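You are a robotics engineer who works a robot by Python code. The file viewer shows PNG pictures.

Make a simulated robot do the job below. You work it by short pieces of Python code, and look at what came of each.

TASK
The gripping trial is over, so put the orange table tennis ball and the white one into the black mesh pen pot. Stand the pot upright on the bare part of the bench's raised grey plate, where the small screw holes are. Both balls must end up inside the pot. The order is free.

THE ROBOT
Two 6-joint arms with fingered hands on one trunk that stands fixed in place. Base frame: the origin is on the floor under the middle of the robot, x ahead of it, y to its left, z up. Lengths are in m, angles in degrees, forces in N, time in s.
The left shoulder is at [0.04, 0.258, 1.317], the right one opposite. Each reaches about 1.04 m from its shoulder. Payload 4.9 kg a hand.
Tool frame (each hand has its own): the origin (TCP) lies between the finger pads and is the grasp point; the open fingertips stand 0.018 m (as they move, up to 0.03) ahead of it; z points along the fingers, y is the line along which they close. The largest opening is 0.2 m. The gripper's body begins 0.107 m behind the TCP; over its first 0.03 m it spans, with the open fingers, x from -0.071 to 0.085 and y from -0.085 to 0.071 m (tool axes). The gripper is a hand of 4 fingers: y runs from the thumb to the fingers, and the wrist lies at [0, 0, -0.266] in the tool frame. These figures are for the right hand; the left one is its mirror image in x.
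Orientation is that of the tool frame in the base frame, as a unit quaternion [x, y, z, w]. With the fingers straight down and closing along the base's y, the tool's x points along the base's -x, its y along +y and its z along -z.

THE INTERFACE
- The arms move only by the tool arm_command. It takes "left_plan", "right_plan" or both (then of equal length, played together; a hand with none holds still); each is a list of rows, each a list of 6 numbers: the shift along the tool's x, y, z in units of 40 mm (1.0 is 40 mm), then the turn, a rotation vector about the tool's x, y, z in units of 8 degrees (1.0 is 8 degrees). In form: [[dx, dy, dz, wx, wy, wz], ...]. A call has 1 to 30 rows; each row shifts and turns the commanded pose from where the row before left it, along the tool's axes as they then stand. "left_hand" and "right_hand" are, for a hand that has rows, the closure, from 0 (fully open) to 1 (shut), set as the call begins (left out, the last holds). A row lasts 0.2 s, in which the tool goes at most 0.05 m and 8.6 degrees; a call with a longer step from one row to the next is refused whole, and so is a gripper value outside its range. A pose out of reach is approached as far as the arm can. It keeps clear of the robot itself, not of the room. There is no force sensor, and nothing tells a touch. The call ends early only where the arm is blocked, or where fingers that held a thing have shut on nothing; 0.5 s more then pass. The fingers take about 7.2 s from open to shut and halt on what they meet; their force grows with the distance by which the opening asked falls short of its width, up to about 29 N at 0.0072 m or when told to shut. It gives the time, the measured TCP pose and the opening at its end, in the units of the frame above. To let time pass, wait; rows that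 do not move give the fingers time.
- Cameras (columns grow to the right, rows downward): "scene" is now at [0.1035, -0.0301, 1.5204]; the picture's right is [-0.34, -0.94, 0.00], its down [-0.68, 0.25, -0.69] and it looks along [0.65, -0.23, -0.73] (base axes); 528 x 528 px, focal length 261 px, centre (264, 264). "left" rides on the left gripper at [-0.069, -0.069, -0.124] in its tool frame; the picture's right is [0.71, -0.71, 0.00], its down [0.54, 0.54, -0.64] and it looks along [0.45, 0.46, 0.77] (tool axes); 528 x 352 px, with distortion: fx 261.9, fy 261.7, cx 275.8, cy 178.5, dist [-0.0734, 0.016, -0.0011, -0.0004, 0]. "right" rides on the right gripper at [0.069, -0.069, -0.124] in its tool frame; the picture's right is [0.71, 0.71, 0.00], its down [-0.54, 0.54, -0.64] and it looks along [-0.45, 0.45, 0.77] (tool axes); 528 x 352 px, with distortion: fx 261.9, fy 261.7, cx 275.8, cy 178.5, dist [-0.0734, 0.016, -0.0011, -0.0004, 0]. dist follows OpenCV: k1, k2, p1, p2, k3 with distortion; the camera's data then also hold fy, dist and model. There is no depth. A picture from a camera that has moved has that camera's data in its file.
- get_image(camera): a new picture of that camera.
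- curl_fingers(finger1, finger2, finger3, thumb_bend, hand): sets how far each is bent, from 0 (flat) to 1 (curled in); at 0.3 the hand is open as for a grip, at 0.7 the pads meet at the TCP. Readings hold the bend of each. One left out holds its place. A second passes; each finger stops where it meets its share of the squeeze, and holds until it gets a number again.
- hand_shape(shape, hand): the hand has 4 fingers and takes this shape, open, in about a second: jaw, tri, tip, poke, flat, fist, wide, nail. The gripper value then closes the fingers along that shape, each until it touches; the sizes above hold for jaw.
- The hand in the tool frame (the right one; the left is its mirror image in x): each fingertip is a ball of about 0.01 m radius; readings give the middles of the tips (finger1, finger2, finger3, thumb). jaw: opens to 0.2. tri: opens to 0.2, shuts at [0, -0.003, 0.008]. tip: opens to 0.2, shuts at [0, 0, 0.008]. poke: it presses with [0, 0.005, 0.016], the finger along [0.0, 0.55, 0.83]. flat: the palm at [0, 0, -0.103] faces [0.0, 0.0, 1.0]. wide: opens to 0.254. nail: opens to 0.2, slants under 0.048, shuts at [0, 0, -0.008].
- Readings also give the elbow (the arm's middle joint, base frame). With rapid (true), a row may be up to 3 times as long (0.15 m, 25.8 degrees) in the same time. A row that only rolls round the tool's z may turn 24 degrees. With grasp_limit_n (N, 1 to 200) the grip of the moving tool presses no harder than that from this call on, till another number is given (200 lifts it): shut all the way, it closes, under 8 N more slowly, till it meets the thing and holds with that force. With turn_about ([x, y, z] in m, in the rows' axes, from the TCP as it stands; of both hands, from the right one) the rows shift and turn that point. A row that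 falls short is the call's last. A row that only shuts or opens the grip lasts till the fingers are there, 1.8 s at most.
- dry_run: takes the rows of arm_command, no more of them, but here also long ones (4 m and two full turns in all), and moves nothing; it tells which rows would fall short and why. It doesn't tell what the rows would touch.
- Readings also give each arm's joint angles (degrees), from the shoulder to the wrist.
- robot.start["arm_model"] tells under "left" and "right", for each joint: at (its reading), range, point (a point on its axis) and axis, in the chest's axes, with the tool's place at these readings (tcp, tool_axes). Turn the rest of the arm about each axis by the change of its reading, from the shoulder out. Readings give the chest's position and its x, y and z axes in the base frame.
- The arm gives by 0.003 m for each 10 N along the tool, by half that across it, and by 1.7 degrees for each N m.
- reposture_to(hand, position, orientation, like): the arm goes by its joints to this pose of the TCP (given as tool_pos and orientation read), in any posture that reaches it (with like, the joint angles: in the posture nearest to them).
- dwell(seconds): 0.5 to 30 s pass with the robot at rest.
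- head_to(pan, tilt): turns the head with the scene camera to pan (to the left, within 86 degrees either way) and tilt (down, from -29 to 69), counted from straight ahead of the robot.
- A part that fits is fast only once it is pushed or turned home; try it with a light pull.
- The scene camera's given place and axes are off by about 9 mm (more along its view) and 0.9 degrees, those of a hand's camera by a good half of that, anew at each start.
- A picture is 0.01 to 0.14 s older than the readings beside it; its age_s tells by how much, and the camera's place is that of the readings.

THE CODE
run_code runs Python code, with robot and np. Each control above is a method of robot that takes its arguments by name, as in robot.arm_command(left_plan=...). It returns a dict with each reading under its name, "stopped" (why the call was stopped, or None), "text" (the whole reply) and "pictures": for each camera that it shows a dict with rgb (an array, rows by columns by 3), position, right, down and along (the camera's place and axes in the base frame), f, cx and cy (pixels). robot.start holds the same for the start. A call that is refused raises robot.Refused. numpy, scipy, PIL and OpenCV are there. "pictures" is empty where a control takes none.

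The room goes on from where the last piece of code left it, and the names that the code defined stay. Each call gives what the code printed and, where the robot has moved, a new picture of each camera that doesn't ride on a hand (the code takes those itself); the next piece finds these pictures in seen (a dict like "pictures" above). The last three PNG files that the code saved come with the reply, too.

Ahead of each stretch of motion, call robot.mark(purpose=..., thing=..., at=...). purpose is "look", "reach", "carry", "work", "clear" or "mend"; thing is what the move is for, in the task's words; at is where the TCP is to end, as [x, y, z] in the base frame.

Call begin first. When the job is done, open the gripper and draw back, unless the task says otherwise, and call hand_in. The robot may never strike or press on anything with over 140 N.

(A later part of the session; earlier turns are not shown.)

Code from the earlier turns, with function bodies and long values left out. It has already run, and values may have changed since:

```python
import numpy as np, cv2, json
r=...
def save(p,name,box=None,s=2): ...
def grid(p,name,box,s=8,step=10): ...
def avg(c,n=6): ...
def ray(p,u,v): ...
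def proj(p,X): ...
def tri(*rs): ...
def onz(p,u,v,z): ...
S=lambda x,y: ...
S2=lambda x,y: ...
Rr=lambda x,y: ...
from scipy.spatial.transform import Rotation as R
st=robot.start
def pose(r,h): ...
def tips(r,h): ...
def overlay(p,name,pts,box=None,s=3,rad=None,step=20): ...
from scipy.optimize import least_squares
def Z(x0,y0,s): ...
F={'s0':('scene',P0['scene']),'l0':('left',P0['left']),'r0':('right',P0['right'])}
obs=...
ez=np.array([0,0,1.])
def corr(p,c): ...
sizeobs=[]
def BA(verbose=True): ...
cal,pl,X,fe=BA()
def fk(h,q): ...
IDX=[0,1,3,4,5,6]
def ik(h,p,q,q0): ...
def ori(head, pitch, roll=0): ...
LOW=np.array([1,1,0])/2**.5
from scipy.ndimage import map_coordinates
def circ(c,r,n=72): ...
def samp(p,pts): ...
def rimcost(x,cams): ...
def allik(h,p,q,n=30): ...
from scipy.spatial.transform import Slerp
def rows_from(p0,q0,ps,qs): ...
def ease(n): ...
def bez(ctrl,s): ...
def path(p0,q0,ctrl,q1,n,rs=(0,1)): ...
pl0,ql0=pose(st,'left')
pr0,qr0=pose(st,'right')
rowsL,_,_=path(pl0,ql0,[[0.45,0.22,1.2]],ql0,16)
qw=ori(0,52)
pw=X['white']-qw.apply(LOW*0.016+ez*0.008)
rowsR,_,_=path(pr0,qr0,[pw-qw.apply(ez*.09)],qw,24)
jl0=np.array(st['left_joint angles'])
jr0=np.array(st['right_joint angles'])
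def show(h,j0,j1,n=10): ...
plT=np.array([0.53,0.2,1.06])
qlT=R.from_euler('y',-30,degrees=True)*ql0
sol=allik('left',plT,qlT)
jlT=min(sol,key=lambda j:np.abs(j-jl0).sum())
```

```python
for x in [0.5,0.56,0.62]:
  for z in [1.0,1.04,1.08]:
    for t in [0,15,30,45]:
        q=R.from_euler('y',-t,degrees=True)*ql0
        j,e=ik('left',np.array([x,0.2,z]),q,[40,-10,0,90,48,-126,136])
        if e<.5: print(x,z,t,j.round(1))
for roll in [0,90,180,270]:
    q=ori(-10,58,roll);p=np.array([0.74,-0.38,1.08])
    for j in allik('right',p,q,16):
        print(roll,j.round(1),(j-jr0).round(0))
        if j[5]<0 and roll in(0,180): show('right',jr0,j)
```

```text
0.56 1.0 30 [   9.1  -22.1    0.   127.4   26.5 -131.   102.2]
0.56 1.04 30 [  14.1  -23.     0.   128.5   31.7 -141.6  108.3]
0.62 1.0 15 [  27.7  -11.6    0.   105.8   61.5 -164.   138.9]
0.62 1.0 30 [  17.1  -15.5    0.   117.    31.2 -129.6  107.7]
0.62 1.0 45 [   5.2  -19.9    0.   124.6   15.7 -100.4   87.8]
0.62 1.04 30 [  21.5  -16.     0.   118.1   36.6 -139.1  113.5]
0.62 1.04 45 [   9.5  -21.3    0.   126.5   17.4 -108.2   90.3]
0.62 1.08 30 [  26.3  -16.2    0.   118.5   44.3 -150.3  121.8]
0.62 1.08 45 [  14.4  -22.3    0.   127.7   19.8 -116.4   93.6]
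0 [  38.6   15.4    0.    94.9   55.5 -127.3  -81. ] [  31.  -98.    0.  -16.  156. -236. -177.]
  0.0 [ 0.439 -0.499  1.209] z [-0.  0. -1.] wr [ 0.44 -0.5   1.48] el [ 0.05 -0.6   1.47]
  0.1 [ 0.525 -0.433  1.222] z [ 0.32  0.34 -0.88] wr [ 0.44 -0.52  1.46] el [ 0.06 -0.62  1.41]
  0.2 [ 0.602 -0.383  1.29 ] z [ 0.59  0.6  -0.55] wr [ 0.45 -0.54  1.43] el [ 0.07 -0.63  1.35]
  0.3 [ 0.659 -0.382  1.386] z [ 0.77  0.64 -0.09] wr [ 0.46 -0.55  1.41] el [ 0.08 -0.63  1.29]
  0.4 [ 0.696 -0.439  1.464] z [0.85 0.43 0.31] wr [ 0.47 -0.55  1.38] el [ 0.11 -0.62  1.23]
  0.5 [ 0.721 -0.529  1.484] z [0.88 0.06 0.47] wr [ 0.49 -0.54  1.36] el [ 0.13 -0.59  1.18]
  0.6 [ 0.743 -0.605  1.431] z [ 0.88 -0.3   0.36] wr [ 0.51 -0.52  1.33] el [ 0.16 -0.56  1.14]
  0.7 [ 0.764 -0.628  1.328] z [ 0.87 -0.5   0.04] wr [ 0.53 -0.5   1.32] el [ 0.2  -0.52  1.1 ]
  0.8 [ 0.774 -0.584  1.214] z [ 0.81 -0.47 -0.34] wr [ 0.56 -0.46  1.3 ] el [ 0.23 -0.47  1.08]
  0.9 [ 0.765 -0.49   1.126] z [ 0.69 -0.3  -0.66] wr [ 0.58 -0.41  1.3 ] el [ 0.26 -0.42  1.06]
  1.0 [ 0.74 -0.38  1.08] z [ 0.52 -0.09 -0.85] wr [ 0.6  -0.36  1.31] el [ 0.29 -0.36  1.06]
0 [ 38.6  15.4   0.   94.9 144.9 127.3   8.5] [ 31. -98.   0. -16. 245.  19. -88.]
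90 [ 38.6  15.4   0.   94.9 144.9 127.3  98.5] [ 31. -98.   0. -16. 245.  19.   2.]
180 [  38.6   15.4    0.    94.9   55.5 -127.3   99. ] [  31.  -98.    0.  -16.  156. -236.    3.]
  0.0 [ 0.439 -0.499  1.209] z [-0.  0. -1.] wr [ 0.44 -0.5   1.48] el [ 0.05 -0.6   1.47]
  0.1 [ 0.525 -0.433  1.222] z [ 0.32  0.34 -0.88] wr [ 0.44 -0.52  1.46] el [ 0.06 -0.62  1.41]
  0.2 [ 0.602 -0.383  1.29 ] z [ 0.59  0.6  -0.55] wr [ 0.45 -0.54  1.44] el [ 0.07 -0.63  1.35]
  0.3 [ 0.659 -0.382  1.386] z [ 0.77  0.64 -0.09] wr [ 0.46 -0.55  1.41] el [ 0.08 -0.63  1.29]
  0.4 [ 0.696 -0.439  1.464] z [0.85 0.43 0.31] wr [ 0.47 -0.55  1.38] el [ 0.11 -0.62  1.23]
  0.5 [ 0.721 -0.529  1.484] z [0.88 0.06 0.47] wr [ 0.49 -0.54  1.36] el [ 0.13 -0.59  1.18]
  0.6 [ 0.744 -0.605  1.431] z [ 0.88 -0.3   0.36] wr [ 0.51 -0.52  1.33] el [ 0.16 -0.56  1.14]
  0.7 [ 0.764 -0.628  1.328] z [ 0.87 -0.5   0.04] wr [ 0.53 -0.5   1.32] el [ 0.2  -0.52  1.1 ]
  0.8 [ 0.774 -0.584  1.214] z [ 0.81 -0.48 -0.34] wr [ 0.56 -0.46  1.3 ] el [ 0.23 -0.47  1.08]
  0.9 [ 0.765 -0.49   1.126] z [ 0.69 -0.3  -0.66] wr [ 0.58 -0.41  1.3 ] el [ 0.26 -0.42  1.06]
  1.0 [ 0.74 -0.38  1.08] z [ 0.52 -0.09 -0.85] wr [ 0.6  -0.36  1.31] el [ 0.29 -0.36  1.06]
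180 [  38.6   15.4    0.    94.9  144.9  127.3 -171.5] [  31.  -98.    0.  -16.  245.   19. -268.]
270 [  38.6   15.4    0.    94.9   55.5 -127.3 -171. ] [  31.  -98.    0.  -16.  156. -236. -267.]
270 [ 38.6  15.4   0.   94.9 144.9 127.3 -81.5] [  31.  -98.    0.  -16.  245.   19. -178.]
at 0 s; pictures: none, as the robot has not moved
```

```python
jlT=np.array([18,-19,0,121,34,-138,111.]);show('left',jl0,jlT)
fs=[fk('left',jl0+(jlT-jl0)*t) for t in ease(20)];f0=fk('left',jl0)
rowsL=rows_from(f0[0],f0[1],[f[0] for f in fs],[f[1] for f in fs])
print(robot.dry_run(left_plan=rowsL)['text'])
LOW=-np.array([1,1,0])/2**.5
O=lambda h,p:ori(h,p,180)
for nm,hd in [('white',0),('orange',14)]:
    for pit in [42,44,46,48,50,52,54,56]:
        q=O(hd,pit);p=X[nm]-q.apply(LOW*0.017+ez*0.007)
        j,e=ik('right',p,q,[60,0,0,30,15,-60,60]);print(nm,pit,p,j.round(1),round(e,2),np.linalg.norm(p-q.apply(ez*.266)-[.04,-.257,1.316]))
q=O(-3,52);p=np.array([0.80,-0.33,1.07])
j,e=ik('right',p,q,[50,0,0,60,25,-90,70]);print(j,e);show('right',jr0,j)
```

```text
0.0 [ 0.736 -0.049  1.183] z [-0. -0. -1.] wr [ 0.74 -0.05  1.45] el [0.37 0.11 1.4 ]
  0.1 [ 0.757 -0.053  1.166] z [ 0.05 -0.04 -1.  ] wr [ 0.74 -0.04  1.43] el [0.38 0.11 1.36]
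  0.2 [ 0.771 -0.049  1.148] z [ 0.1  -0.08 -0.99] wr [ 0.74 -0.03  1.41] el [0.39 0.12 1.31]
  0.3 [ 0.779 -0.038  1.129] z [ 0.16 -0.12 -0.98] wr [ 0.74 -0.01  1.39] el [0.38 0.12 1.26]
  0.4 [ 0.779 -0.02   1.11 ] z [ 0.21 -0.14 -0.97] wr [0.72 0.02 1.37] el [0.37 0.12 1.21]
  0.5 [0.772 0.005 1.091] z [ 0.26 -0.15 -0.95] wr [0.7  0.05 1.34] el [0.35 0.12 1.16]
  0.6 [0.755 0.035 1.073] z [ 0.32 -0.15 -0.94] wr [0.67 0.08 1.32] el [0.33 0.13 1.12]
  0.7 [0.73  0.071 1.057] z [ 0.37 -0.14 -0.92] wr [0.63 0.11 1.3 ] el [0.3  0.13 1.08]
  0.8 [0.695 0.109 1.043] z [ 0.42 -0.11 -0.9 ] wr [0.58 0.14 1.28] el [0.26 0.13 1.04]
  0.9 [0.652 0.15  1.034] z [ 0.46 -0.07 -0.89] wr [0.53 0.17 1.27] el [0.22 0.13 1.01]
  1.0 [0.6   0.191 1.029] z [ 0.49 -0.02 -0.87] wr [0.47 0.2  1.26] el [0.18 0.14 0.99]
left hand would fall short: row 10, 11, 12, 13, 14, 15, 16, 17, 18, 19, 20 (row 10: the arm would meet the robot's body; short by 0.023 m and 2.0 degrees; no clear posture reaches the last pose from here; it does with the tool turned by [-12.0, 6.0, -7.0] degrees about the base axes)
left fingertips at the last pose, as now bent (base frame): [[0.693, 0.149, 1.074], [0.641, 0.292, 1.042], [0.516, 0.23, 0.972], [0.568, 0.088, 1.004]]
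white 42 [ 0.9521 -0.2632  0.9327] [ 52.3   0.5   0.   41.9  15.  -53.9  58.7] 0.0 0.7433742879785219
white 44 [ 0.9527 -0.2632  0.9325] [ 54.4   0.5   0.   39.2  15.4 -55.5  59.2] 0.0 0.7482698769766958
white 46 [ 0.9533 -0.2632  0.9323] [ 56.6   0.5   0.   36.   15.8 -56.7  59.6] 0.0 0.7535348478748308
white 48 [ 0.9539 -0.2632  0.932 ] [ 59.3   0.5   0.   32.   16.  -57.5  59.8] 0.0 0.7591551706535967
white 50 [ 0.9545 -0.2632  0.9317] [ 62.5   0.5   0.   26.8  16.  -57.6  59.8] 0.0 0.7651162455173381
white 52 [ 0.955  -0.2632  0.9314] [ 67.3   0.5   0.   18.6  15.4 -55.9  59.3] 0.0 0.771402997649765
white 54 [ 0.9556 -0.2632  0.9311] [ 72.2   0.5   0.    9.7  14.4 -52.7  58.3] 3.01 0.7779999685990036
white 56 [ 0.9561 -0.2632  0.9307] [ 72.4   0.5   0.    9.7  14.8 -54.   58.7] 7.7 0.7848914033579066
orange 42 [ 0.9453 -0.0289  0.9345] [ 59.  -14.1   0.   28.3   6.8 -46.7  54.7] 0.0 0.7635790267723389
orange 44 [ 0.9459 -0.0287  0.9342] [ 62.5 -14.    0.   23.    7.  -46.8  55.5] 0.0 0.7685544595269886
orange 46 [ 0.9465 -0.0286  0.934 ] [ 70.1 -13.8   0.    9.7   6.5 -42.3  55.6] 0.15 0.773894238420797
orange 48 [ 0.9471 -0.0285  0.9337] [ 70.4 -13.8   0.    9.7   7.  -43.9  56. ] 4.46 0.7795844408576619
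orange 50 [ 0.9476 -0.0283  0.9334] [ 70.7 -13.8   0.    9.7   7.5 -45.4  56.5] 8.84 0.7856105982337889
orange 52 [ 0.9482 -0.0282  0.9331] [ 71.  -13.8   0.    9.7   8.  -46.9  56.9] 13.29 0.7919577864857981
orange 54 [ 0.9487 -0.0281  0.9328] [ 71.2 -13.8   0.    9.7   8.4 -48.3  57.3] 17.79 0.7986107133850945
orange 56 [ 0.9492 -0.0279  0.9325] [ 71.5 -13.8   0.    9.7   8.8 -49.6  57.7] 22.33 0.8055538017241326
[  40.6056    8.8288    0.       87.828    42.6007 -110.1765   82.6442] 8.122308053265502e-13
  0.0 [ 0.439 -0.499  1.209] z [-0.  0. -1.] wr [ 0.44 -0.5   1.48] el [ 0.05 -0.6   1.47]
  0.1 [ 0.524 -0.44   1.221] z [ 0.31  0.34 -0.89] wr [ 0.44 -0.53  1.46] el [ 0.06 -0.62  1.4 ]
  0.2 [ 0.601 -0.395  1.282] z [ 0.57  0.59 -0.57] wr [ 0.45 -0.55  1.43] el [ 0.07 -0.63  1.34]
  0.3 [ 0.66  -0.393  1.37 ] z [ 0.75  0.65 -0.13] wr [ 0.46 -0.56  1.4 ] el [ 0.09 -0.63  1.28]
  0.4 [ 0.702 -0.443  1.444] z [0.84 0.47 0.27] wr [ 0.48 -0.57  1.37] el [ 0.11 -0.61  1.22]
  0.5 [ 0.733 -0.524  1.467] z [0.87 0.12 0.47] wr [ 0.5  -0.56  1.34] el [ 0.14 -0.58  1.17]
  0.6 [ 0.762 -0.595  1.423] z [ 0.88 -0.23  0.41] wr [ 0.53 -0.53  1.31] el [ 0.18 -0.55  1.12]
  0.7 [ 0.792 -0.617  1.327] z [ 0.88 -0.45  0.14] wr [ 0.56 -0.5   1.29] el [ 0.21 -0.5   1.09]
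  0.8 [ 0.816 -0.571  1.215] z [ 0.86 -0.45 -0.23] wr [ 0.59 -0.45  1.28] el [ 0.25 -0.44  1.07]
  0.9 [ 0.821 -0.465  1.122] z [ 0.78 -0.28 -0.57] wr [ 0.61 -0.39  1.27] el [ 0.28 -0.38  1.06]
  1.0 [ 0.8  -0.33  1.07] z [ 0.61 -0.03 -0.79] wr [ 0.64 -0.32  1.28] el [ 0.3  -0.31  1.06]
at 0 s; pictures: scene
```

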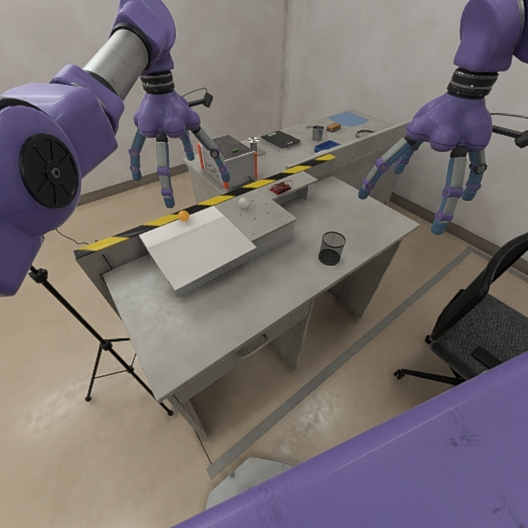

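```python
def jrows(h,js,j0):
    fs=[fk(h,j) for j in js];f0=fk(h,j0);rows=rows_from(f0[0],f0[1],[f[0] for f in fs],[f[1] for f in fs]);a=np.array(rows)
    print('max step',np.linalg.norm(a[:,:3],axis=1).max()*.04,np.linalg.norm(a[:,3:],axis=1).max()*8);return rows
jlT=np.array([12,6,0,120,45,-152,122.]);show('left',jl0,jlT)
rowsL=jrows('left',[jl0+(jlT-jl0)*t for t in ease(24)],jl0)
print(robot.dry_run(left_plan=rowsL)['text'])
# mirror test of the orange grasp with the left arm
jm=np.array([62.5,-14,0,23,48,-126,136.])
print(robot.dry_run(left_plan=jrows('left',[jl0+(jm-jl0)*t for t in ease(12)],jl0))['text'])
qw=O(0,50);pw=X['white']-qw.apply(LOW*0.017+ez*0.007)
ph=pw+np.array([-0.075,0,0.075]);jh,e=ik('right',ph,qw,[50,0,0,60,25,-90,70]);print(ph,jh,e)
N=16
def bz(c,t):
    b=np.array(c)
    while len(b)>1:b=b[:-1]*(1-t)+b[1:]*t
    return b[0]
def ctrl(x):
    m=np.zeros((3,7));m[:,IDX]=x.reshape(3,6);return np.vstack([jr0,m,jh])
def f(x):
    js=np.array([bz(ctrl(x),t) for t in np.linspace(0,1,N)]);fs=[fk('right',j) for j in js]
    dp=np.diff([a[0] for a in fs],axis=0).ravel()
    dq=np.ravel([(b[1]*a[1].inv()).as_rotvec() for a,b in zip(fs,fs[1:])])
    return np.r_[dp,dq*.2,np.radians(np.diff(js,axis=0)).ravel()*.08]
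x0=np.array([(jr0+(jh-jr0)*t)[IDX] for t in(.25,.5,.75)]).ravel()
s=least_squares(f,x0,max_nfev=30);cj=ctrl(s.x)
for t in np.linspace(0,1,13):
    j=bz(cj,t);p,q,pts=fk('right',j);print(j.round(0),p.round(3),q.apply(ez).round(2))
rowsR=jrows('right',[bz(cj,t) for t in ease(30)],jr0)
print(robot.dry_run(right_plan=rowsR)['text'])
```

```text
0.0 [ 0.736 -0.049  1.183] z [-0. -0. -1.] wr [ 0.74 -0.05  1.45] el [0.37 0.11 1.4 ]
  0.1 [ 0.764 -0.021  1.158] z [ 0.03 -0.04 -1.  ] wr [ 0.76 -0.01  1.42] el [0.39 0.13 1.35]
  0.2 [0.783 0.018 1.127] z [ 0.06 -0.06 -1.  ] wr [0.77 0.03 1.39] el [0.4  0.15 1.3 ]
  0.3 [0.792 0.064 1.093] z [ 0.09 -0.06 -0.99] wr [0.77 0.08 1.36] el [0.4  0.16 1.24]
  0.4 [0.788 0.116 1.059] z [ 0.12 -0.04 -0.99] wr [0.76 0.13 1.32] el [0.38 0.18 1.19]
  0.5 [0.771 0.17  1.025] z [ 0.15  0.   -0.99] wr [0.73 0.17 1.29] el [0.36 0.2  1.14]
  0.6 [0.742 0.223 0.997] z [ 0.18  0.06 -0.98] wr [0.69 0.21 1.26] el [0.33 0.22 1.09]
  0.7 [0.702 0.273 0.975] z [ 0.2   0.14 -0.97] wr [0.65 0.24 1.23] el [0.3  0.24 1.04]
  0.8 [0.653 0.318 0.962] z [ 0.22  0.22 -0.95] wr [0.59 0.26 1.21] el [0.25 0.26 1.01]
  0.9 [0.597 0.355 0.959] z [ 0.24  0.3  -0.92] wr [0.53 0.27 1.2 ] el [0.2  0.28 0.98]
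  1.0 [0.537 0.383 0.966] z [ 0.26  0.39 -0.88] wr [0.47 0.28 1.2 ] el [0.15 0.3  0.96]
max step 0.04380214837229465 2.860093469156292
every row is in reach
left fingertips at the last pose, as now bent (base frame): [[0.641, 0.344, 0.972], [0.572, 0.478, 1.01], [0.438, 0.427, 0.948], [0.508, 0.293, 0.91]]
max step 0.04450125334410911 2.65907557086099
every row is in reach
left fingertips at the last pose, as now bent (base frame): [[0.786, 0.022, 0.831], [0.703, 0.153, 0.841], [0.579, 0.071, 0.887], [0.662, -0.06, 0.877]]
[ 0.8795 -0.2632  1.0067] [ 45.9896   0.6572   0.      67.7264  26.3402 -87.6884  70.4012] 4.830621230129716e-13
[   8.  114.    0.  110. -100.  108.   96.] [ 0.439 -0.499  1.209] [-0.  0. -1.]
[ -2. 115.   0. 101. -80.  92.  98.] [ 0.493 -0.491  1.185] [ 0.08  0.23 -0.97]
[ -9. 114.   0.  96. -62.  77.  99.] [ 0.543 -0.473  1.16 ] [ 0.2   0.43 -0.88]
[-14. 110.   0.  95. -46.  63.  98.] [ 0.583 -0.451  1.135] [ 0.35  0.58 -0.73]
[-18. 102.   0.  97. -30.  49.  94.] [ 0.614 -0.432  1.113] [ 0.52  0.66 -0.54]
[-19.  92.   0. 101. -16.  33.  89.] [ 0.636 -0.42   1.097] [ 0.7   0.63 -0.33]
[-18.  79.   0. 106.  -2.  16.  82.] [ 0.652 -0.416  1.083] [ 0.85  0.49 -0.18]
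[-15.  65.   0. 111.  10.  -2.  74.] [ 0.665 -0.413  1.071] [ 0.95  0.3  -0.12]
[ -9.  50.   0. 114.  20. -21.  67.] [ 0.679 -0.403  1.059] [ 0.98  0.14 -0.15]
[ -0.  34.   0. 114.  28. -41.  61.] [ 0.706 -0.381  1.048] [ 0.97  0.05 -0.24]
[ 12.  20.   0. 108.  33. -59.  59.] [ 0.753 -0.346  1.038] [ 0.92  0.03 -0.38]
[ 27.   8.   0.  93.  32. -75.  61.] [ 0.818 -0.3    1.024] [ 0.83  0.05 -0.56]
[ 46.   1.   0.  68.  26. -88.  70.] [ 0.879 -0.263  1.007] [ 0.64 -0.   -0.77]
max step 0.034165784013803324 10.407137267585531
every row is in reach
right fingertips at the last pose, as now bent (base frame): [[0.943, -0.187, 1.051], [0.944, -0.341, 1.051], [0.825, -0.341, 0.952], [0.825, -0.186, 0.951]]
at 0 s; pictures: scene
```

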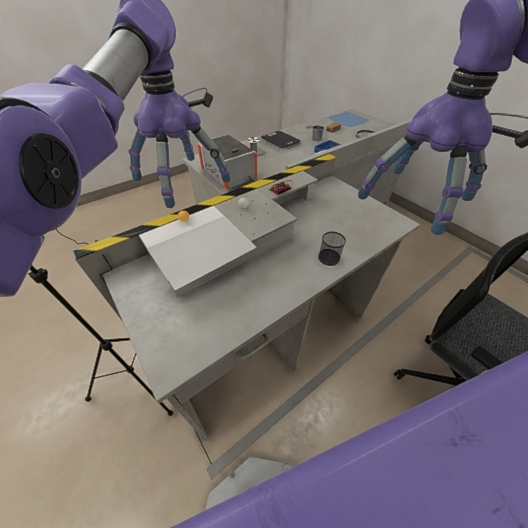

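```python
def trap(n,ra=3,rb=5):
    v=np.minimum(1,np.minimum((np.arange(n)+1)/(ra+1),(n-np.arange(n))/(rb+1)));return np.cumsum(v)/v.sum()
def retime(h,fn,n,ra=3,rb=5):
    ts=np.linspace(0,1,200);fs=[fk(h,fn(t)) for t in ts]
    d=[np.hypot(np.linalg.norm(b[0]-a[0])/.045,np.degrees((b[1]*a[1].inv()).magnitude())/8) for a,b in zip(fs,fs[1:])]
    L=np.r_[0,np.cumsum(d)];return [fn(t) for t in np.interp(trap(n,ra,rb)*L[-1],L,ts)]
pole=np.array([.79,.41])
TIP=np.array([[.11,0,.008],[0,.11,.008],[-.11,0,.008],[0,-.11,.008]])
cands={}
for j2 in [-12,-8,-4,0]:
    jlT=np.array([13,j2,0,121,32,-150,112.]);jm=(jl0+jlT)/2;jm[1]=j2-2
    js=retime('left',lambda t:bz([jl0,jm,jlT],t),22)
    cl=min(np.linalg.norm((fk('left',j)[0]+fk('left',j)[1].apply(TIP))[:,:2]-pole,axis=1).min() for j in js)
    cands[j2]=js
    print(j2,fk('left',jlT)[0],fk('left',jlT)[1].apply(ez),'pole',cl,robot.dry_run(left_plan=jrows('left',js,jl0))['text'])
jsR=retime('right',lambda t:bz(cj,t),30,2,5);rowsR=jrows('right',jsR,jr0)
print(robot.dry_run(right_plan=rowsR)['text'])
```

```text
max step 0.029859824927780523 1.8902838473060053
-12 [0.5389 0.2879 0.9717] [ 0.2823  0.2615 -0.923 ] pole 0.1280101043052247 left hand would fall short: row 16, 17, 18, 19, 20, 21, 22 (row 16: the arm would meet the robot's body; short by 0.026 m and 1.0 degrees; no clear posture reaches the last pose from here; it does with the tool turned by [-5.0, -13.0, -5.0] degrees about the base axes)
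left fingertips at the last pose, as now bent (base frame): [[0.639, 0.243, 0.982], [0.58, 0.384, 1.004], [0.443, 0.336, 0.949], [0.503, 0.194, 0.926]]
max step 0.031907522427436344 1.8574729976987152
-8 [0.5382 0.3191 0.9747] [ 0.2777  0.328  -0.9029] pole 0.09512563330842118 every row is in reach
left fingertips at the last pose, as now bent (base frame): [[0.639, 0.275, 0.981], [0.577, 0.414, 1.013], [0.441, 0.367, 0.954], [0.503, 0.228, 0.922]]
max step 0.034243505053308254 2.2166093433582894
-4 [0.537  0.3499 0.9798] [ 0.272   0.393  -0.8784] pole 0.06514987010530783 every row is in reach
left fingertips at the last pose, as now bent (base frame): [[0.639, 0.307, 0.984], [0.574, 0.443, 1.025], [0.439, 0.398, 0.963], [0.503, 0.262, 0.922]]
max step 0.0365932413448276 2.6260248084835958
0 [0.5354 0.3804 0.987 ] [ 0.2654  0.456  -0.8495] pole 0.03341930358647387 every row is in reach
left fingertips at the last pose, as now bent (base frame): [[0.638, 0.339, 0.989], [0.572, 0.47, 1.039], [0.437, 0.428, 0.974], [0.503, 0.296, 0.924]]
max step 0.03288326806738754 7.502957639912474
every row is in reach
right fingertips at the last pose, as now bent (base frame): [[0.944, -0.187, 1.051], [0.944, -0.341, 1.052], [0.826, -0.341, 0.952], [0.825, -0.186, 0.952]]
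at 0 s; pictures: scene
```

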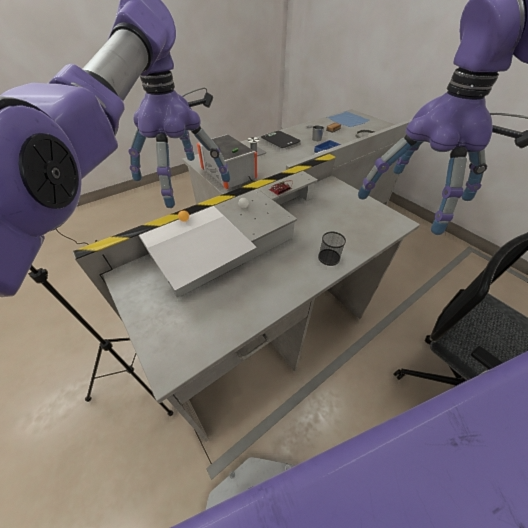

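```python
def body(h,j):
    p,q,pts=fk(h,j);cx=.069 if h=='right' else -.069
    b=[(x,.015) for x in p+q.apply(TIP)]+[(p+q.apply([0,0,-.13]),.085),(p+q.apply([cx*1.2,-.083,-.135]),.035),(p+q.apply([0,0,-.21]),.055)]
    return b+[(pts[5]+(pts[3]-pts[5])*t,.065) for t in np.linspace(0,1,5)]
def gap(jl,jr): return min(np.linalg.norm(a-b)-ra-rb for a,ra in body('left',jl) for b,rb in body('right',jr))
jO=np.array([62.5,-14,0,23,7,-46.8,55.5])
for T in [[13,-8,0,121,62,-156,137],[20,-8,0,115,62,-156,137],[13,-8,0,121,55,-152,130]]:
    jlT=np.array(T,float);jm=(jl0+jlT)/2;jm[1]=-13;jm[4]=60
    js=retime('left',lambda t:bz([jl0,jm,jlT],t),20)
    cl=min(np.linalg.norm((fk('left',j)[0]+fk('left',j)[1].apply(TIP))[:,:2]-pole,axis=1).min() for j in js)
    js=js+[js[-1]]*10;cands[tuple(T)]=js
    print(T,fk('left',jlT)[0],fk('left',jlT)[1].apply(ez),'pole',cl,'gap',min(gap(a,b) for a,b in zip(js,jsR)),gap(jlT,jO))
    print(robot.dry_run(left_plan=jrows('left',js,jl0),right_plan=rowsR)['text'])
print([round(min(x[2]-r for x,r in body('right',j)),3) for j in jsR])
```

```text
[13, -8, 0, 121, 62, -156, 137] [0.547  0.2158 0.9625] [ 0.3106 -0.0608 -0.9486] pole 0.1830339272399776 gap 0.270361548009191 0.1441547426472063
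max step 0.030354613233313933 2.813875241046746
every row is in reach
left fingertips at the last pose, as now bent (base frame): [[0.649, 0.182, 0.99], [0.582, 0.32, 0.96], [0.45, 0.247, 0.921], [0.517, 0.11, 0.951]]
right fingertips at the last pose, as now bent (base frame): [[0.944, -0.187, 1.051], [0.944, -0.341, 1.052], [0.826, -0.341, 0.952], [0.825, -0.186, 0.952]]
[20, -8, 0, 115, 62, -156, 137] [0.5891 0.2103 0.9864] [ 0.3273 -0.0613 -0.9429] pole 0.16852796373278636 gap 0.24910721397590332 0.12381009423458814
max step 0.027451724799800622 2.7044386642173452
every row is in reach
left fingertips at the last pose, as now bent (base frame): [[0.69, 0.175, 1.015], [0.626, 0.314, 0.984], [0.494, 0.243, 0.943], [0.558, 0.105, 0.974]]
right fingertips at the last pose, as now bent (base frame): [[0.944, -0.187, 1.051], [0.944, -0.341, 1.052], [0.826, -0.341, 0.952], [0.825, -0.186, 0.952]]
[13, -8, 0, 121, 55, -152, 130] [0.5526 0.231  0.9639] [ 0.3318 -0.0035 -0.9433] pole 0.17076553274932557 gap 0.2747036505737821 0.14998228736059915
max step 0.031117996210038485 3.0181550381068436
every row is in reach
left fingertips at the last pose, as now bent (base frame): [[0.653, 0.194, 0.991], [0.589, 0.334, 0.968], [0.457, 0.266, 0.922], [0.521, 0.126, 0.945]]
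right fingertips at the last pose, as now bent (base frame): [[0.944, -0.187, 1.051], [0.944, -0.341, 1.052], [0.826, -0.341, 0.952], [0.825, -0.186, 0.952]]
[np.float64(1.179), np.float64(1.165), np.float64(1.145), np.float64(1.124), np.float64(1.103), np.float64(1.083), np.float64(1.063), np.float64(1.044), np.float64(1.027), np.float64(1.011), np.float64(0.998), np.float64(0.986), np.float64(0.977), np.float64(0.97), np.float64(0.964), np.float64(0.958), np.float64(0.954), np.float64(0.949), np.float64(0.945), np.float64(0.942), np.float64(0.926), np.float64(0.915), np.float64(0.916), np.float64(0.926), np.float64(0.937), np.float64(0.937), np.float64(0.936), np.float64(0.936), np.float64(0.936), np.float64(0.936)]
at 0 s; pictures: scene
```

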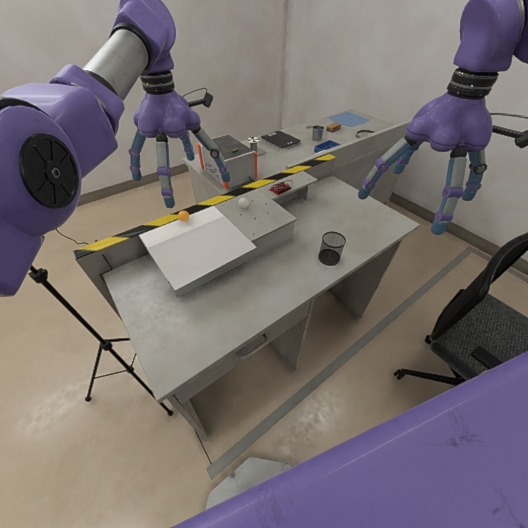

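```python
jsL=cands[(13,-8,0,121,62,-156,137)]
for j in jsL[:20:2]:
    p,q,_=fk('left',j);t=p+q.apply(TIP);t=t[(t[:,0]>.56)&(t[:,1]<.2)]
    assert len(t)==0 or t[:,2].min()>.95
rowsL=jrows('left',jsL,jl0)
robot.mark(purpose='reach',thing='white table tennis ball',at=[float(v) for v in pw])
r=robot.arm_command(left_plan=rowsL,right_plan=rowsR,right_hand=0.67)
print(r['text'])
def snap(tag,cams=('right','scene')):
    out={}
    for c in cams:
        p=avg(c,3);F[c[0]+tag]=(c,p);out[c]=corr(p,cal[c])
    return out
RS={'1':r};V=snap('1')
overlay(V['right'],'r.png',[X['white']],None,2.5,0.02)
```

```text
Traceback (most recent call last):
  File "code20", line 5, in <module>
    assert len(t)==0 or t[:,2].min()>.95
           ^^^^^^^^^^^^^^^^^^^^^^^^^^^^^
AssertionError
at 0 s; pictures: none, as the robot has not moved
```

```python
for key in [(13,-8,0,121,62,-156,137),(20,-8,0,115,62,-156,137)]:
  print(key)
  for j in cands[key][6:20]:
    p,q,_=fk('left',j);t=p+q.apply(TIP);print(t.round(3).tolist())
```

```text
(13, -8, 0, 121, 62, -156, 137)
[[0.663, 0.068, 1.043], [0.805, 0.131, 1.043], [0.867, -0.007, 1.078], [0.724, -0.071, 1.078]]
[[0.653, 0.087, 1.021], [0.794, 0.152, 1.024], [0.857, 0.015, 1.061], [0.715, -0.05, 1.059]]
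[[0.64, 0.107, 1.001], [0.78, 0.173, 1.007], [0.843, 0.036, 1.046], [0.702, -0.03, 1.04]]
[[0.624, 0.126, 0.983], [0.763, 0.194, 0.992], [0.827, 0.057, 1.032], [0.687, -0.01, 1.023]]
[[0.605, 0.145, 0.968], [0.744, 0.213, 0.98], [0.808, 0.077, 1.02], [0.669, 0.008, 1.007]]
[[0.585, 0.162, 0.954], [0.722, 0.232, 0.971], [0.787, 0.096, 1.01], [0.649, 0.026, 0.993]]
[[0.562, 0.18, 0.943], [0.699, 0.251, 0.964], [0.764, 0.114, 1.002], [0.627, 0.043, 0.982]]
[[0.539, 0.196, 0.934], [0.675, 0.268, 0.959], [0.74, 0.131, 0.996], [0.604, 0.06, 0.971]]
[[0.514, 0.212, 0.928], [0.649, 0.284, 0.956], [0.715, 0.147, 0.992], [0.58, 0.075, 0.963]]
[[0.493, 0.224, 0.924], [0.627, 0.297, 0.956], [0.693, 0.16, 0.99], [0.559, 0.087, 0.958]]
[[0.476, 0.234, 0.922], [0.609, 0.306, 0.956], [0.676, 0.169, 0.989], [0.542, 0.097, 0.954]]
[[0.463, 0.241, 0.921], [0.596, 0.313, 0.957], [0.662, 0.176, 0.989], [0.53, 0.104, 0.952]]
[[0.455, 0.245, 0.92], [0.587, 0.318, 0.958], [0.653, 0.181, 0.989], [0.521, 0.108, 0.951]]
[[0.45, 0.248, 0.92], [0.582, 0.32, 0.959], [0.649, 0.183, 0.99], [0.517, 0.11, 0.951]]
(20, -8, 0, 115, 62, -156, 137)
[[0.67, 0.067, 1.063], [0.813, 0.13, 1.064], [0.873, -0.009, 1.099], [0.731, -0.072, 1.097]]
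[[0.663, 0.087, 1.043], [0.805, 0.15, 1.048], [0.866, 0.012, 1.084], [0.724, -0.052, 1.08]]
[[0.653, 0.106, 1.025], [0.794, 0.17, 1.033], [0.856, 0.033, 1.071], [0.714, -0.032, 1.063]]
[[0.641, 0.124, 1.008], [0.781, 0.19, 1.02], [0.842, 0.053, 1.059], [0.702, -0.013, 1.047]]
[[0.626, 0.142, 0.994], [0.765, 0.21, 1.009], [0.827, 0.072, 1.048], [0.687, 0.005, 1.033]]
[[0.609, 0.16, 0.981], [0.747, 0.228, 1.0], [0.809, 0.091, 1.039], [0.671, 0.023, 1.02]]
[[0.59, 0.177, 0.97], [0.728, 0.246, 0.993], [0.79, 0.109, 1.031], [0.653, 0.039, 1.008]]
[[0.57, 0.193, 0.961], [0.707, 0.263, 0.988], [0.77, 0.125, 1.025], [0.633, 0.055, 0.998]]
[[0.549, 0.208, 0.953], [0.685, 0.278, 0.985], [0.748, 0.141, 1.02], [0.613, 0.071, 0.989]]
[[0.531, 0.221, 0.949], [0.666, 0.291, 0.983], [0.729, 0.153, 1.018], [0.595, 0.083, 0.983]]
[[0.516, 0.23, 0.946], [0.65, 0.301, 0.983], [0.714, 0.163, 1.016], [0.58, 0.092, 0.979]]
[[0.505, 0.237, 0.944], [0.638, 0.308, 0.983], [0.702, 0.169, 1.016], [0.569, 0.099, 0.976]]
[[0.497, 0.241, 0.943], [0.63, 0.312, 0.984], [0.694, 0.174, 1.015], [0.561, 0.103, 0.975]]
[[0.494, 0.244, 0.943], [0.626, 0.314, 0.984], [0.69, 0.176, 1.015], [0.558, 0.105, 0.974]]
at 0 s; pictures: none, as the robot has not moved
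```

```python
jsL=cands[(20,-8,0,115,62,-156,137)]
rowsL=jrows('left',jsL,jl0)
robot.mark(purpose='reach',thing='white table tennis ball',at=[float(v) for v in pw])
r=robot.arm_command(left_plan=rowsL,right_plan=rowsR,right_hand=0.67)
print(r['text'])
def snap(tag,cams=('right','scene')):
    out={}
    for c in cams:
        p=avg(c,3);F[c[0]+tag]=(c,p);out[c]=corr(p,cal[c])
    return out
RS={'1':r};V=snap('1')
overlay(V['right'],'r.png',[X['white']],None,2,0.02)
```

```text
max step 0.027451724799800622 2.7044386642173452
clock: 7.0
left_tool_pos: [0.7772, -0.0045, 1.1212]
left_orientation: [0.192, 0.979, -0.071, 0.017]
left_width: 0.2001
left_shape: jaw
left_bend: [0.3, 0.3, 0.3, 0.3]
left_fingertips: [[-0.1102, 0.0, 0.0084], [-0.0005, 0.1099, 0.0083], [0.1104, -0.0002, 0.0081], [0.0003, -0.1098, 0.008]]
left_joint angles: [94.5, -16.9, 0.0, 1.1, 46.4, -113.2, 122.5]
left_elbow: [0.3919, 0.148, 1.3767]
right_tool_pos: [0.8792, -0.2628, 1.0069]
right_orientation: [0.867, 0.361, 0.317, 0.132]
right_width: 0.0647
right_shape: jaw
right_bend: [0.57, 0.57, 0.57, 0.57]
right_fingertips: [[0.0431, 0.001, 0.0085], [-0.0006, 0.0434, 0.0072], [-0.0429, -0.0003, 0.0082], [0.0006, -0.0419, 0.0083]]
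right_joint angles: [45.8, 0.6, 0.0, 67.9, 26.2, -87.5, 70.2]
right_elbow: [0.3312, -0.2617, 1.082]
left joints allow a turn about the tool's z of: [290.0, -50.0]
right joints allow a turn about the tool's z of: [100.0, -240.0]
chest position: [-0.0, 0.0011, 1.3161]
chest axes: [[1.0, 0.0, 0.0], [0.0, 1.0, 0.0], [0.0, 0.0, 1.0]]
head pan, tilt: [-19.9, 46.7]
stopped in row 30 (left hand): the arm was blocked; the commanded pose is now the measured one
at 7 s; pictures: scene, r.png
```

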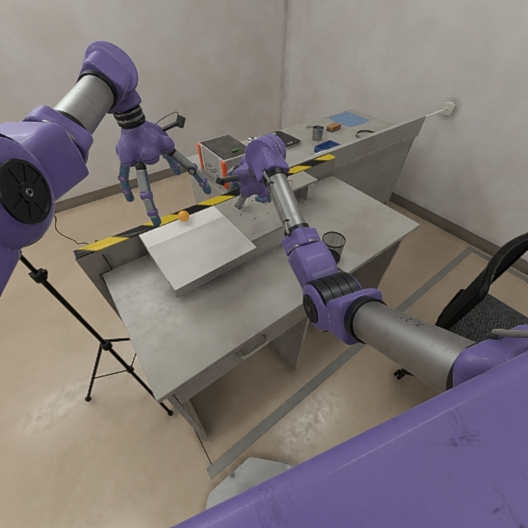

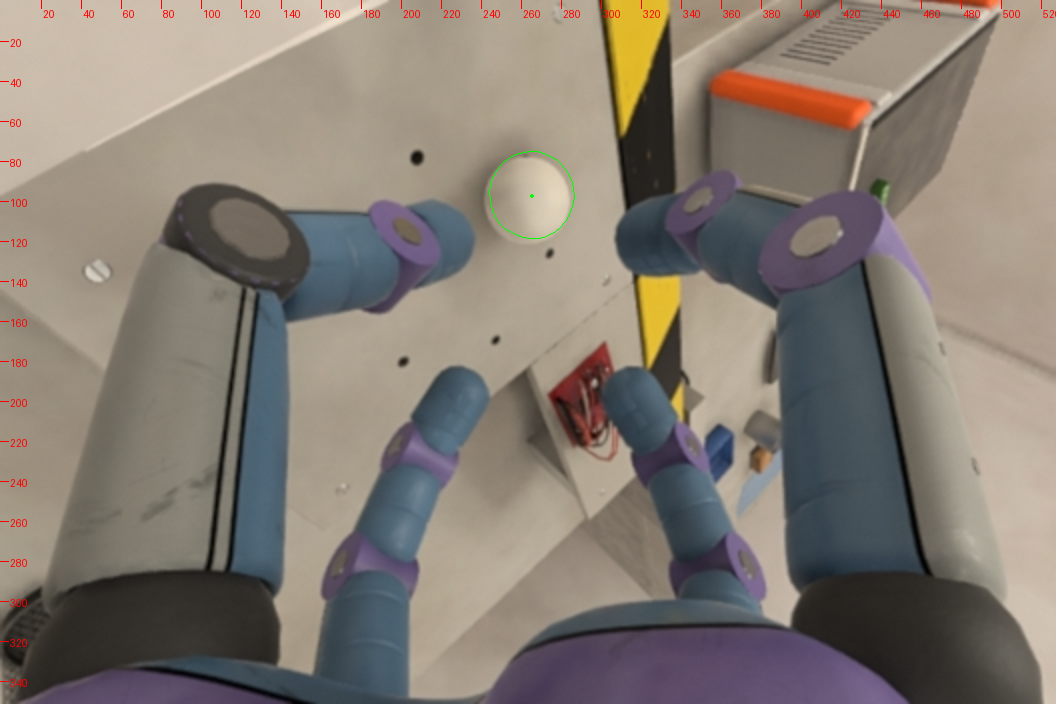

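```python
F['l1']=('left',avg('left',3))
grid(F['r1'][1],'r1.png',(30,0,330,270),4,20)
grid(F['r1'][1],'r2.png',(150,60,450,310),4,20)
grid(F['l1'][1],'l.png',(60,0,440,240),3,20)
```

```text
at 7 s; pictures: r1.png, r2.png, l.png
```

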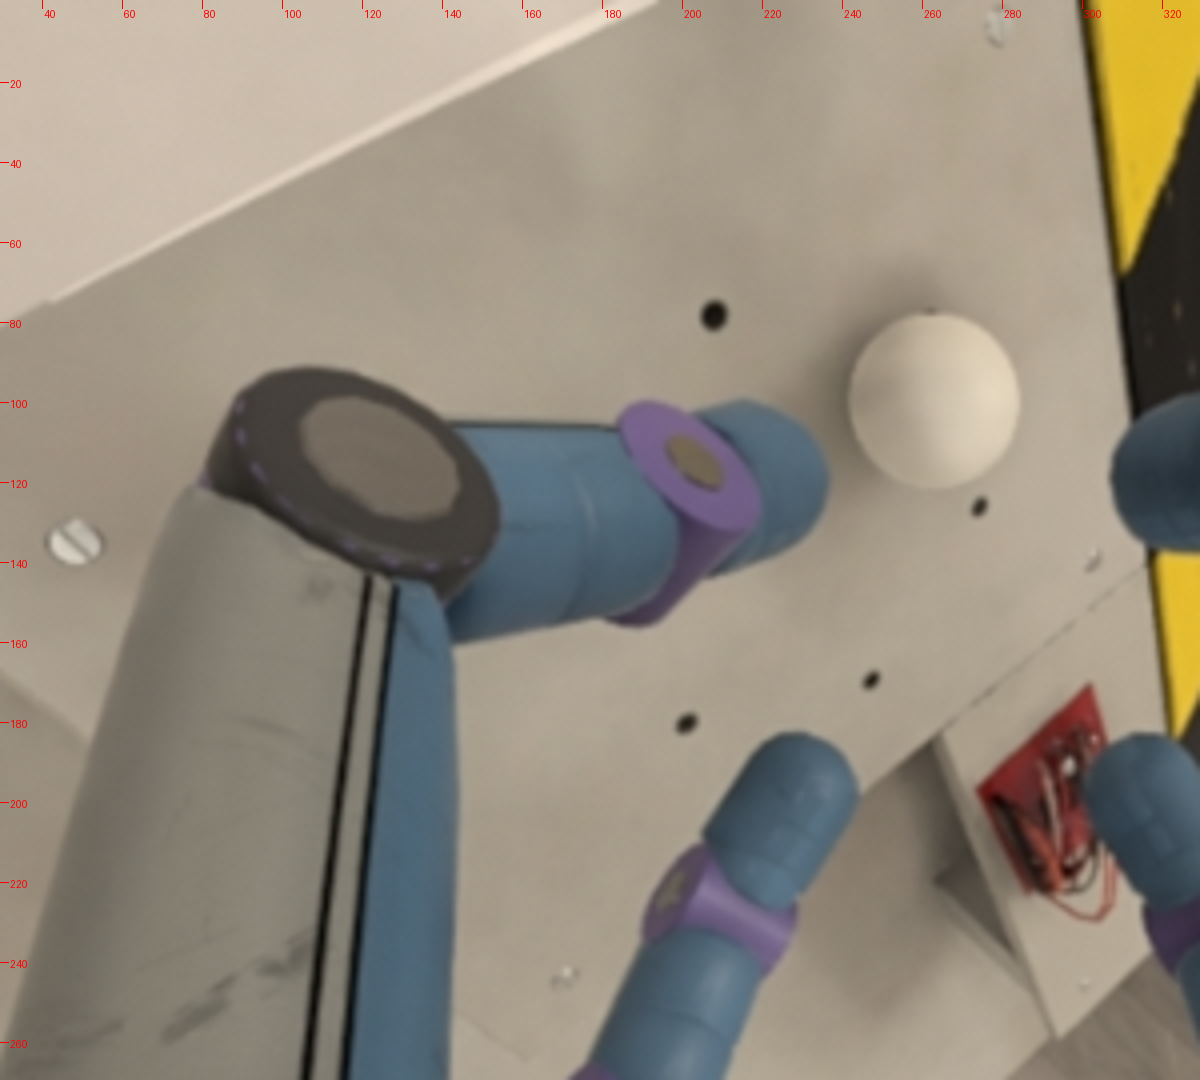

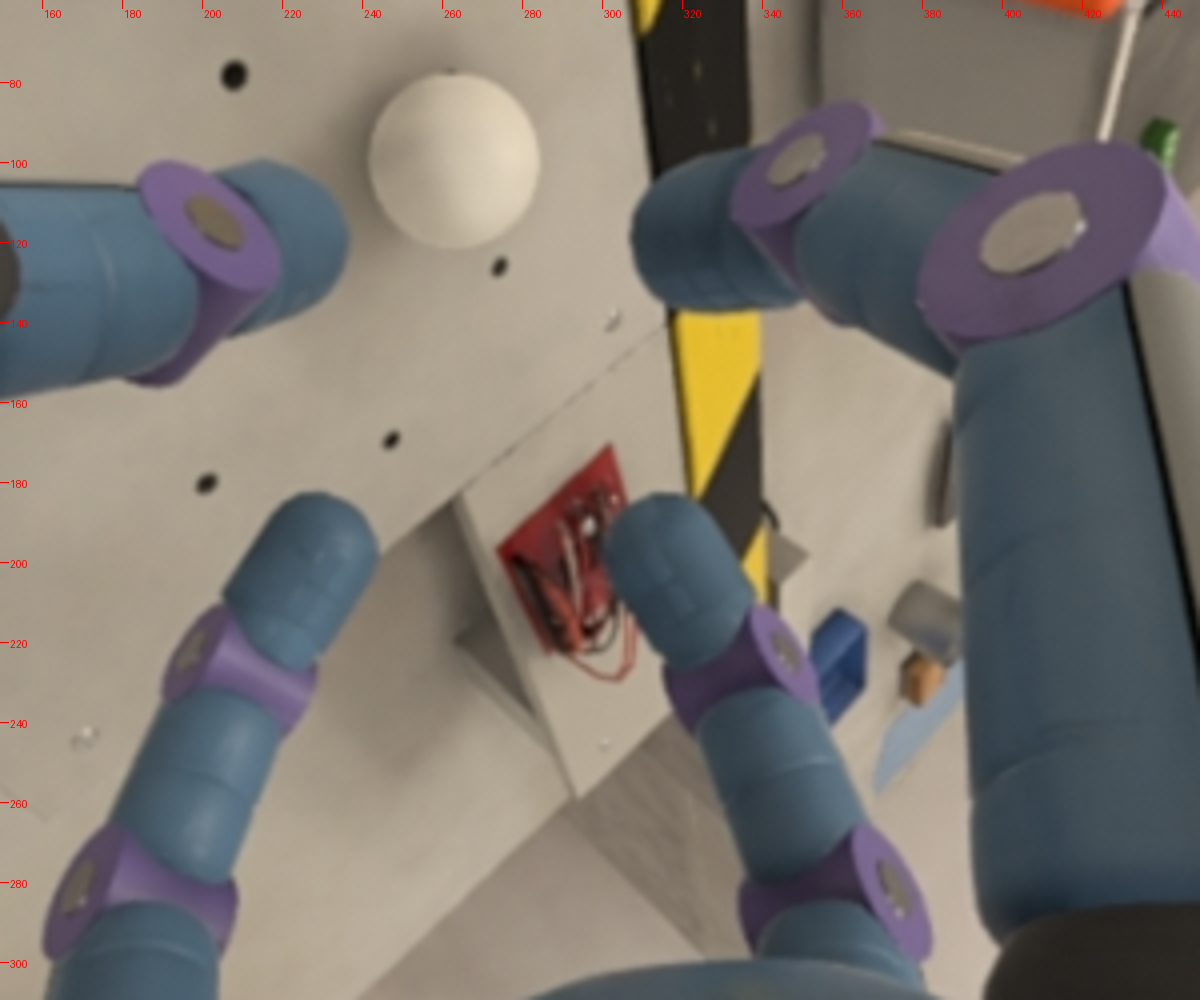

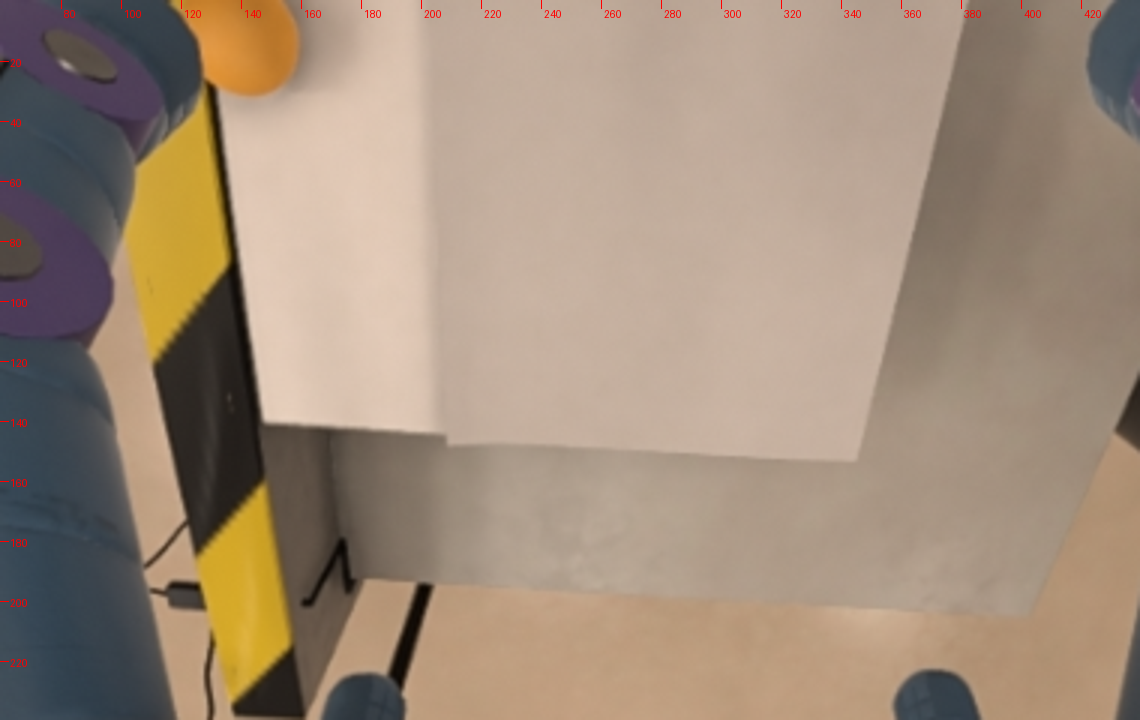

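```python
def fitball(p,uv,ang,mask=None,chan=None,w=0.02,it=3):
    img=p['rgb'].astype(float)
    o,d=ray(p,*uv)
    for k in range(it):
        a=np.cross(d,[.3,.2,1]);a/=np.linalg.norm(a);b=np.cross(d,a);E=[];Wt=[]
        for t in np.linspace(0,2*np.pi,72,endpoint=False):
            an=ang+np.linspace(-w,w,41);D=np.cos(an)[:,None]*d+np.sin(an)[:,None]*(a*np.cos(t)+b*np.sin(t))
            U=proj(p,o+D)
            if U[:,1].min()<1 or (mask and not mask(*U[20])):continue
            v=np.stack([map_coordinates(img[...,c],[U[:,1],U[:,0]],order=3,mode='nearest') for c in range(3)],1)
            g=np.linalg.norm(np.gradient(v,axis=0),axis=1) if chan is None else -np.gradient(v@chan)
            i=g.argmax()
            if 1<i<39:E.append(D[i]);Wt.append(g[i])
        E=np.array(E);Wt=np.minimum(1,np.array(Wt)/np.median(Wt))
        def f(x):
            dd=d+x[0]*a+x[1]*b;dd=dd/np.linalg.norm(dd);return (np.arccos(E@dd)-x[2])*262*Wt
        s=least_squares(f,[0,0,ang],loss='cauchy',f_scale=.3);d=d+s.x[0]*a+s.x[1]*b;d/=np.linalg.norm(d);ang=s.x[2];w=max(w*.6,.008)
    print('ball',proj(p,o+d)[0],ang,'dist',.02/np.sin(ang),'n',len(E),'med res',np.median(np.abs(s.fun)))
    return tuple(proj(p,o+d)[0]),ang
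a1=Z(30,0,4);a2=Z(150,60,4);a3=Z(60,0,3)
uvw,aw=fitball(F['r1'][1],a1(934,401),0.078)
obs+=[('r1','white',uvw,.3),('r1','h5',a1(714,315),.3),('r1','h1',a1(979,506),.3),('r1','h2',a1(871,680),.3),('r1','h3',a1(686,723),.3),('r1','scrFL',a1(75,542),.7),('r1','scrFR',a1(564,977),.6),('r1','shelfFR',a1(1057,1036),.8),('r1','green',a2(1160,147),2),
('l1','sheetBL',a3(263,422),.5),('l1','sheetFL',a3(857,460),.5),('l1','tabFL',a3(1030,615),.8),('l1','st1',a3(292,645),.7),('l1','st2',a3(264,484),.7),('l1','st3',a3(196,556),.7)]
cal,pl,X,fe=BA()
c=corr(corr(F['r1'][1],cal['right']),fe['r1']);L=np.linalg.norm(X['white']-c['position']);print('radius',L*np.sin(aw))
```

```text
ball [263.0996 100.1295] 0.0777235331810335 dist 0.25758158273877146 n 72 med res 0.07861047760860361
cost 21.736102701170896 148
scene [-0.8733  0.9061  0.4539] [-0.002   0.0087  0.0072] sd [0.1501 0.1405 0.1159] [0.0015 0.0018 0.0014]
left [-0.1978 -0.0191  0.42  ] [-0.0003  0.0016  0.0021] sd [0.1577 0.169  0.1277] [0.0008 0.0011 0.0012]
right [ 0.0839  0.2863 -0.1719] [ 0.0022 -0.0003 -0.0038] sd [0.1255 0.1196 0.1235] [0.0008 0.0011 0.0012]
[ 0.1103  0.0086  0.1066  0.0097 -0.0171  0.093   0.0105 -0.0562  0.0105] [0.8952 0.7957]
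bolt [0.2358 0.062  0.0419] [0.0026 0.0035 0.0111]
boxbot [ 0.8118 -0.4232  0.7957] [0.0053 0.0036 0.0032]
fold [ 0.9119 -0.1719  0.8969] [0.0033 0.002  0.0025]
green [ 1.3142 -0.341   0.9555] [0.0061 0.0017 0.0033]
h1 [ 0.975  -0.3107  0.8954] [0.0017 0.0009 0.0019]
h2 [ 0.9332 -0.3542  0.8954] [0.0014 0.001  0.0019]
h3 [ 0.8749 -0.3395  0.8952] [0.0012 0.0009 0.0019]
h4 [ 0.8595 -0.2813  0.8951] [0.0019 0.0012 0.002 ]
h5 [ 0.9004 -0.2386  0.8955] [0.0014 0.0008 0.002 ]
legM [ 0.5666 -0.3988 -0.0012] [0.0042 0.0041 0.0049]
legR [ 0.717  -0.9482 -0.0007] [0.0057 0.006  0.005 ]
orange [ 0.9387 -0.0307  0.9166] [0.0029 0.0016 0.0027]
plateFR [ 0.8043 -0.4313  0.8951] [0.0018 0.0011 0.002 ]
potbot [ 0.6545 -0.5039  0.801 ] [0.0033 0.0016 0.0051]
pottop [ 0.6547 -0.5035  0.891 ] [0.0031 0.0014 0.0042]
railB [0.9034 0.3413 0.8952] [0.0024 0.003  0.0034]
railF [0.861  0.3299 0.8949] [0.0022 0.0029 0.0033]
scrFL [ 0.778  -0.2473  0.8954] [0.001  0.0008 0.0019]
scrFR [ 0.8237 -0.4059  0.8952] [0.0012 0.0011 0.0018]
sheetBL [0.9124 0.134  0.896 ] [0.0015 0.0014 0.0022]
sheetBR [ 0.9916 -0.1533  0.8961] [0.0037 0.0021 0.0025]
sheetFL [0.6246 0.0492 0.8942] [0.0011 0.001  0.002 ]
sheetFR [ 0.7103 -0.2353  0.8947] [0.0016 0.0011 0.0022]
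shelfFR [ 1.0319 -0.6431  0.8934] [0.0026 0.0019 0.0026]
st1 [0.8767 0.2678 0.8998] [0.0018 0.0029 0.0034]
st2 [0.9069 0.1671 0.8963] [0.0019 0.0024 0.0036]
st3 [0.9344 0.2245 0.8981] [0.0021 0.0027 0.0035]
tabFL [0.3739 0.1506 0.7958] [0.0015 0.0015 0.0029]
tabFR [ 0.6958 -0.9768  0.7957] [0.0027 0.0033 0.0032]
white [ 0.9441 -0.264   0.9153] [0.0017 0.0009 0.002 ]
radius 0.02010511317698352
at 7 s; pictures: none, as the robot has not moved
```

```python
sizeobs.append(('r1','white',aw,0.0006))
cal,pl,X,fe=BA(False);print(X['white'],pl,cal['right'])
jl1=np.array(r['left_joint angles']);jlT=np.array([22,-8,0,113,62,-156,137.])
js=[jl1+(jlT-jl1)*t for t in np.linspace(0,1,20)]
cl=min(np.linalg.norm((fk('left',j)[0]+fk('left',j)[1].apply(TIP))[:,:2]-pole,axis=1).min() for j in js)
g1=min(gap(j,np.array(r['right_joint angles'])) for j in js)
print(cl,g1,gap(jlT,jO));assert cl>.14 and g1>.02
p,q,_=fk('left',jlT)
robot.mark(purpose='clear',thing='way to the orange table tennis ball',at=[float(v) for v in p])
r=robot.reposture_to(hand='left',position=[float(v) for v in p],orientation=[float(v) for v in q.as_quat()],like=[float(v) for v in jlT])
print(r['text'])
```

```text
[ 0.9437 -0.2639  0.9157] [0.8955 0.7959] [ 0.0013  0.0052 -0.0031  0.0022 -0.0003 -0.0038]
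0.1634243942456107 0.014243666527666454 0.11567804262889023
Traceback (most recent call last):
  File "code25", line 8, in <module>
    print(cl,g1,gap(jlT,jO));assert cl>.14 and g1>.02
                                    ^^^^^^^^^^^^^^^^^
AssertionError
at 7 s; pictures: none, as the robot has not moved
```

```python
jr1=np.array(r['right_joint angles'])
print([round(float(gap(j,jr1)),3) for j in js])
print([round(float(gap(jl1,j)),3) for j in jsR])
grid(F['s1'][1],'s.png',(110,100,310,240),6,20)
```

```text
[0.021, 0.016, 0.014, 0.016, 0.021, 0.029, 0.04, 0.053, 0.069, 0.085, 0.099, 0.107, 0.118, 0.131, 0.146, 0.163, 0.183, 0.204, 0.226, 0.25]
[0.359, 0.348, 0.332, 0.317, 0.304, 0.293, 0.284, 0.277, 0.274, 0.273, 0.274, 0.26, 0.244, 0.23, 0.218, 0.207, 0.196, 0.186, 0.173, 0.158, 0.143, 0.133, 0.103, 0.069, 0.038, 0.018, 0.011, 0.013, 0.018, 0.022]
at 7 s; pictures: s.png
```

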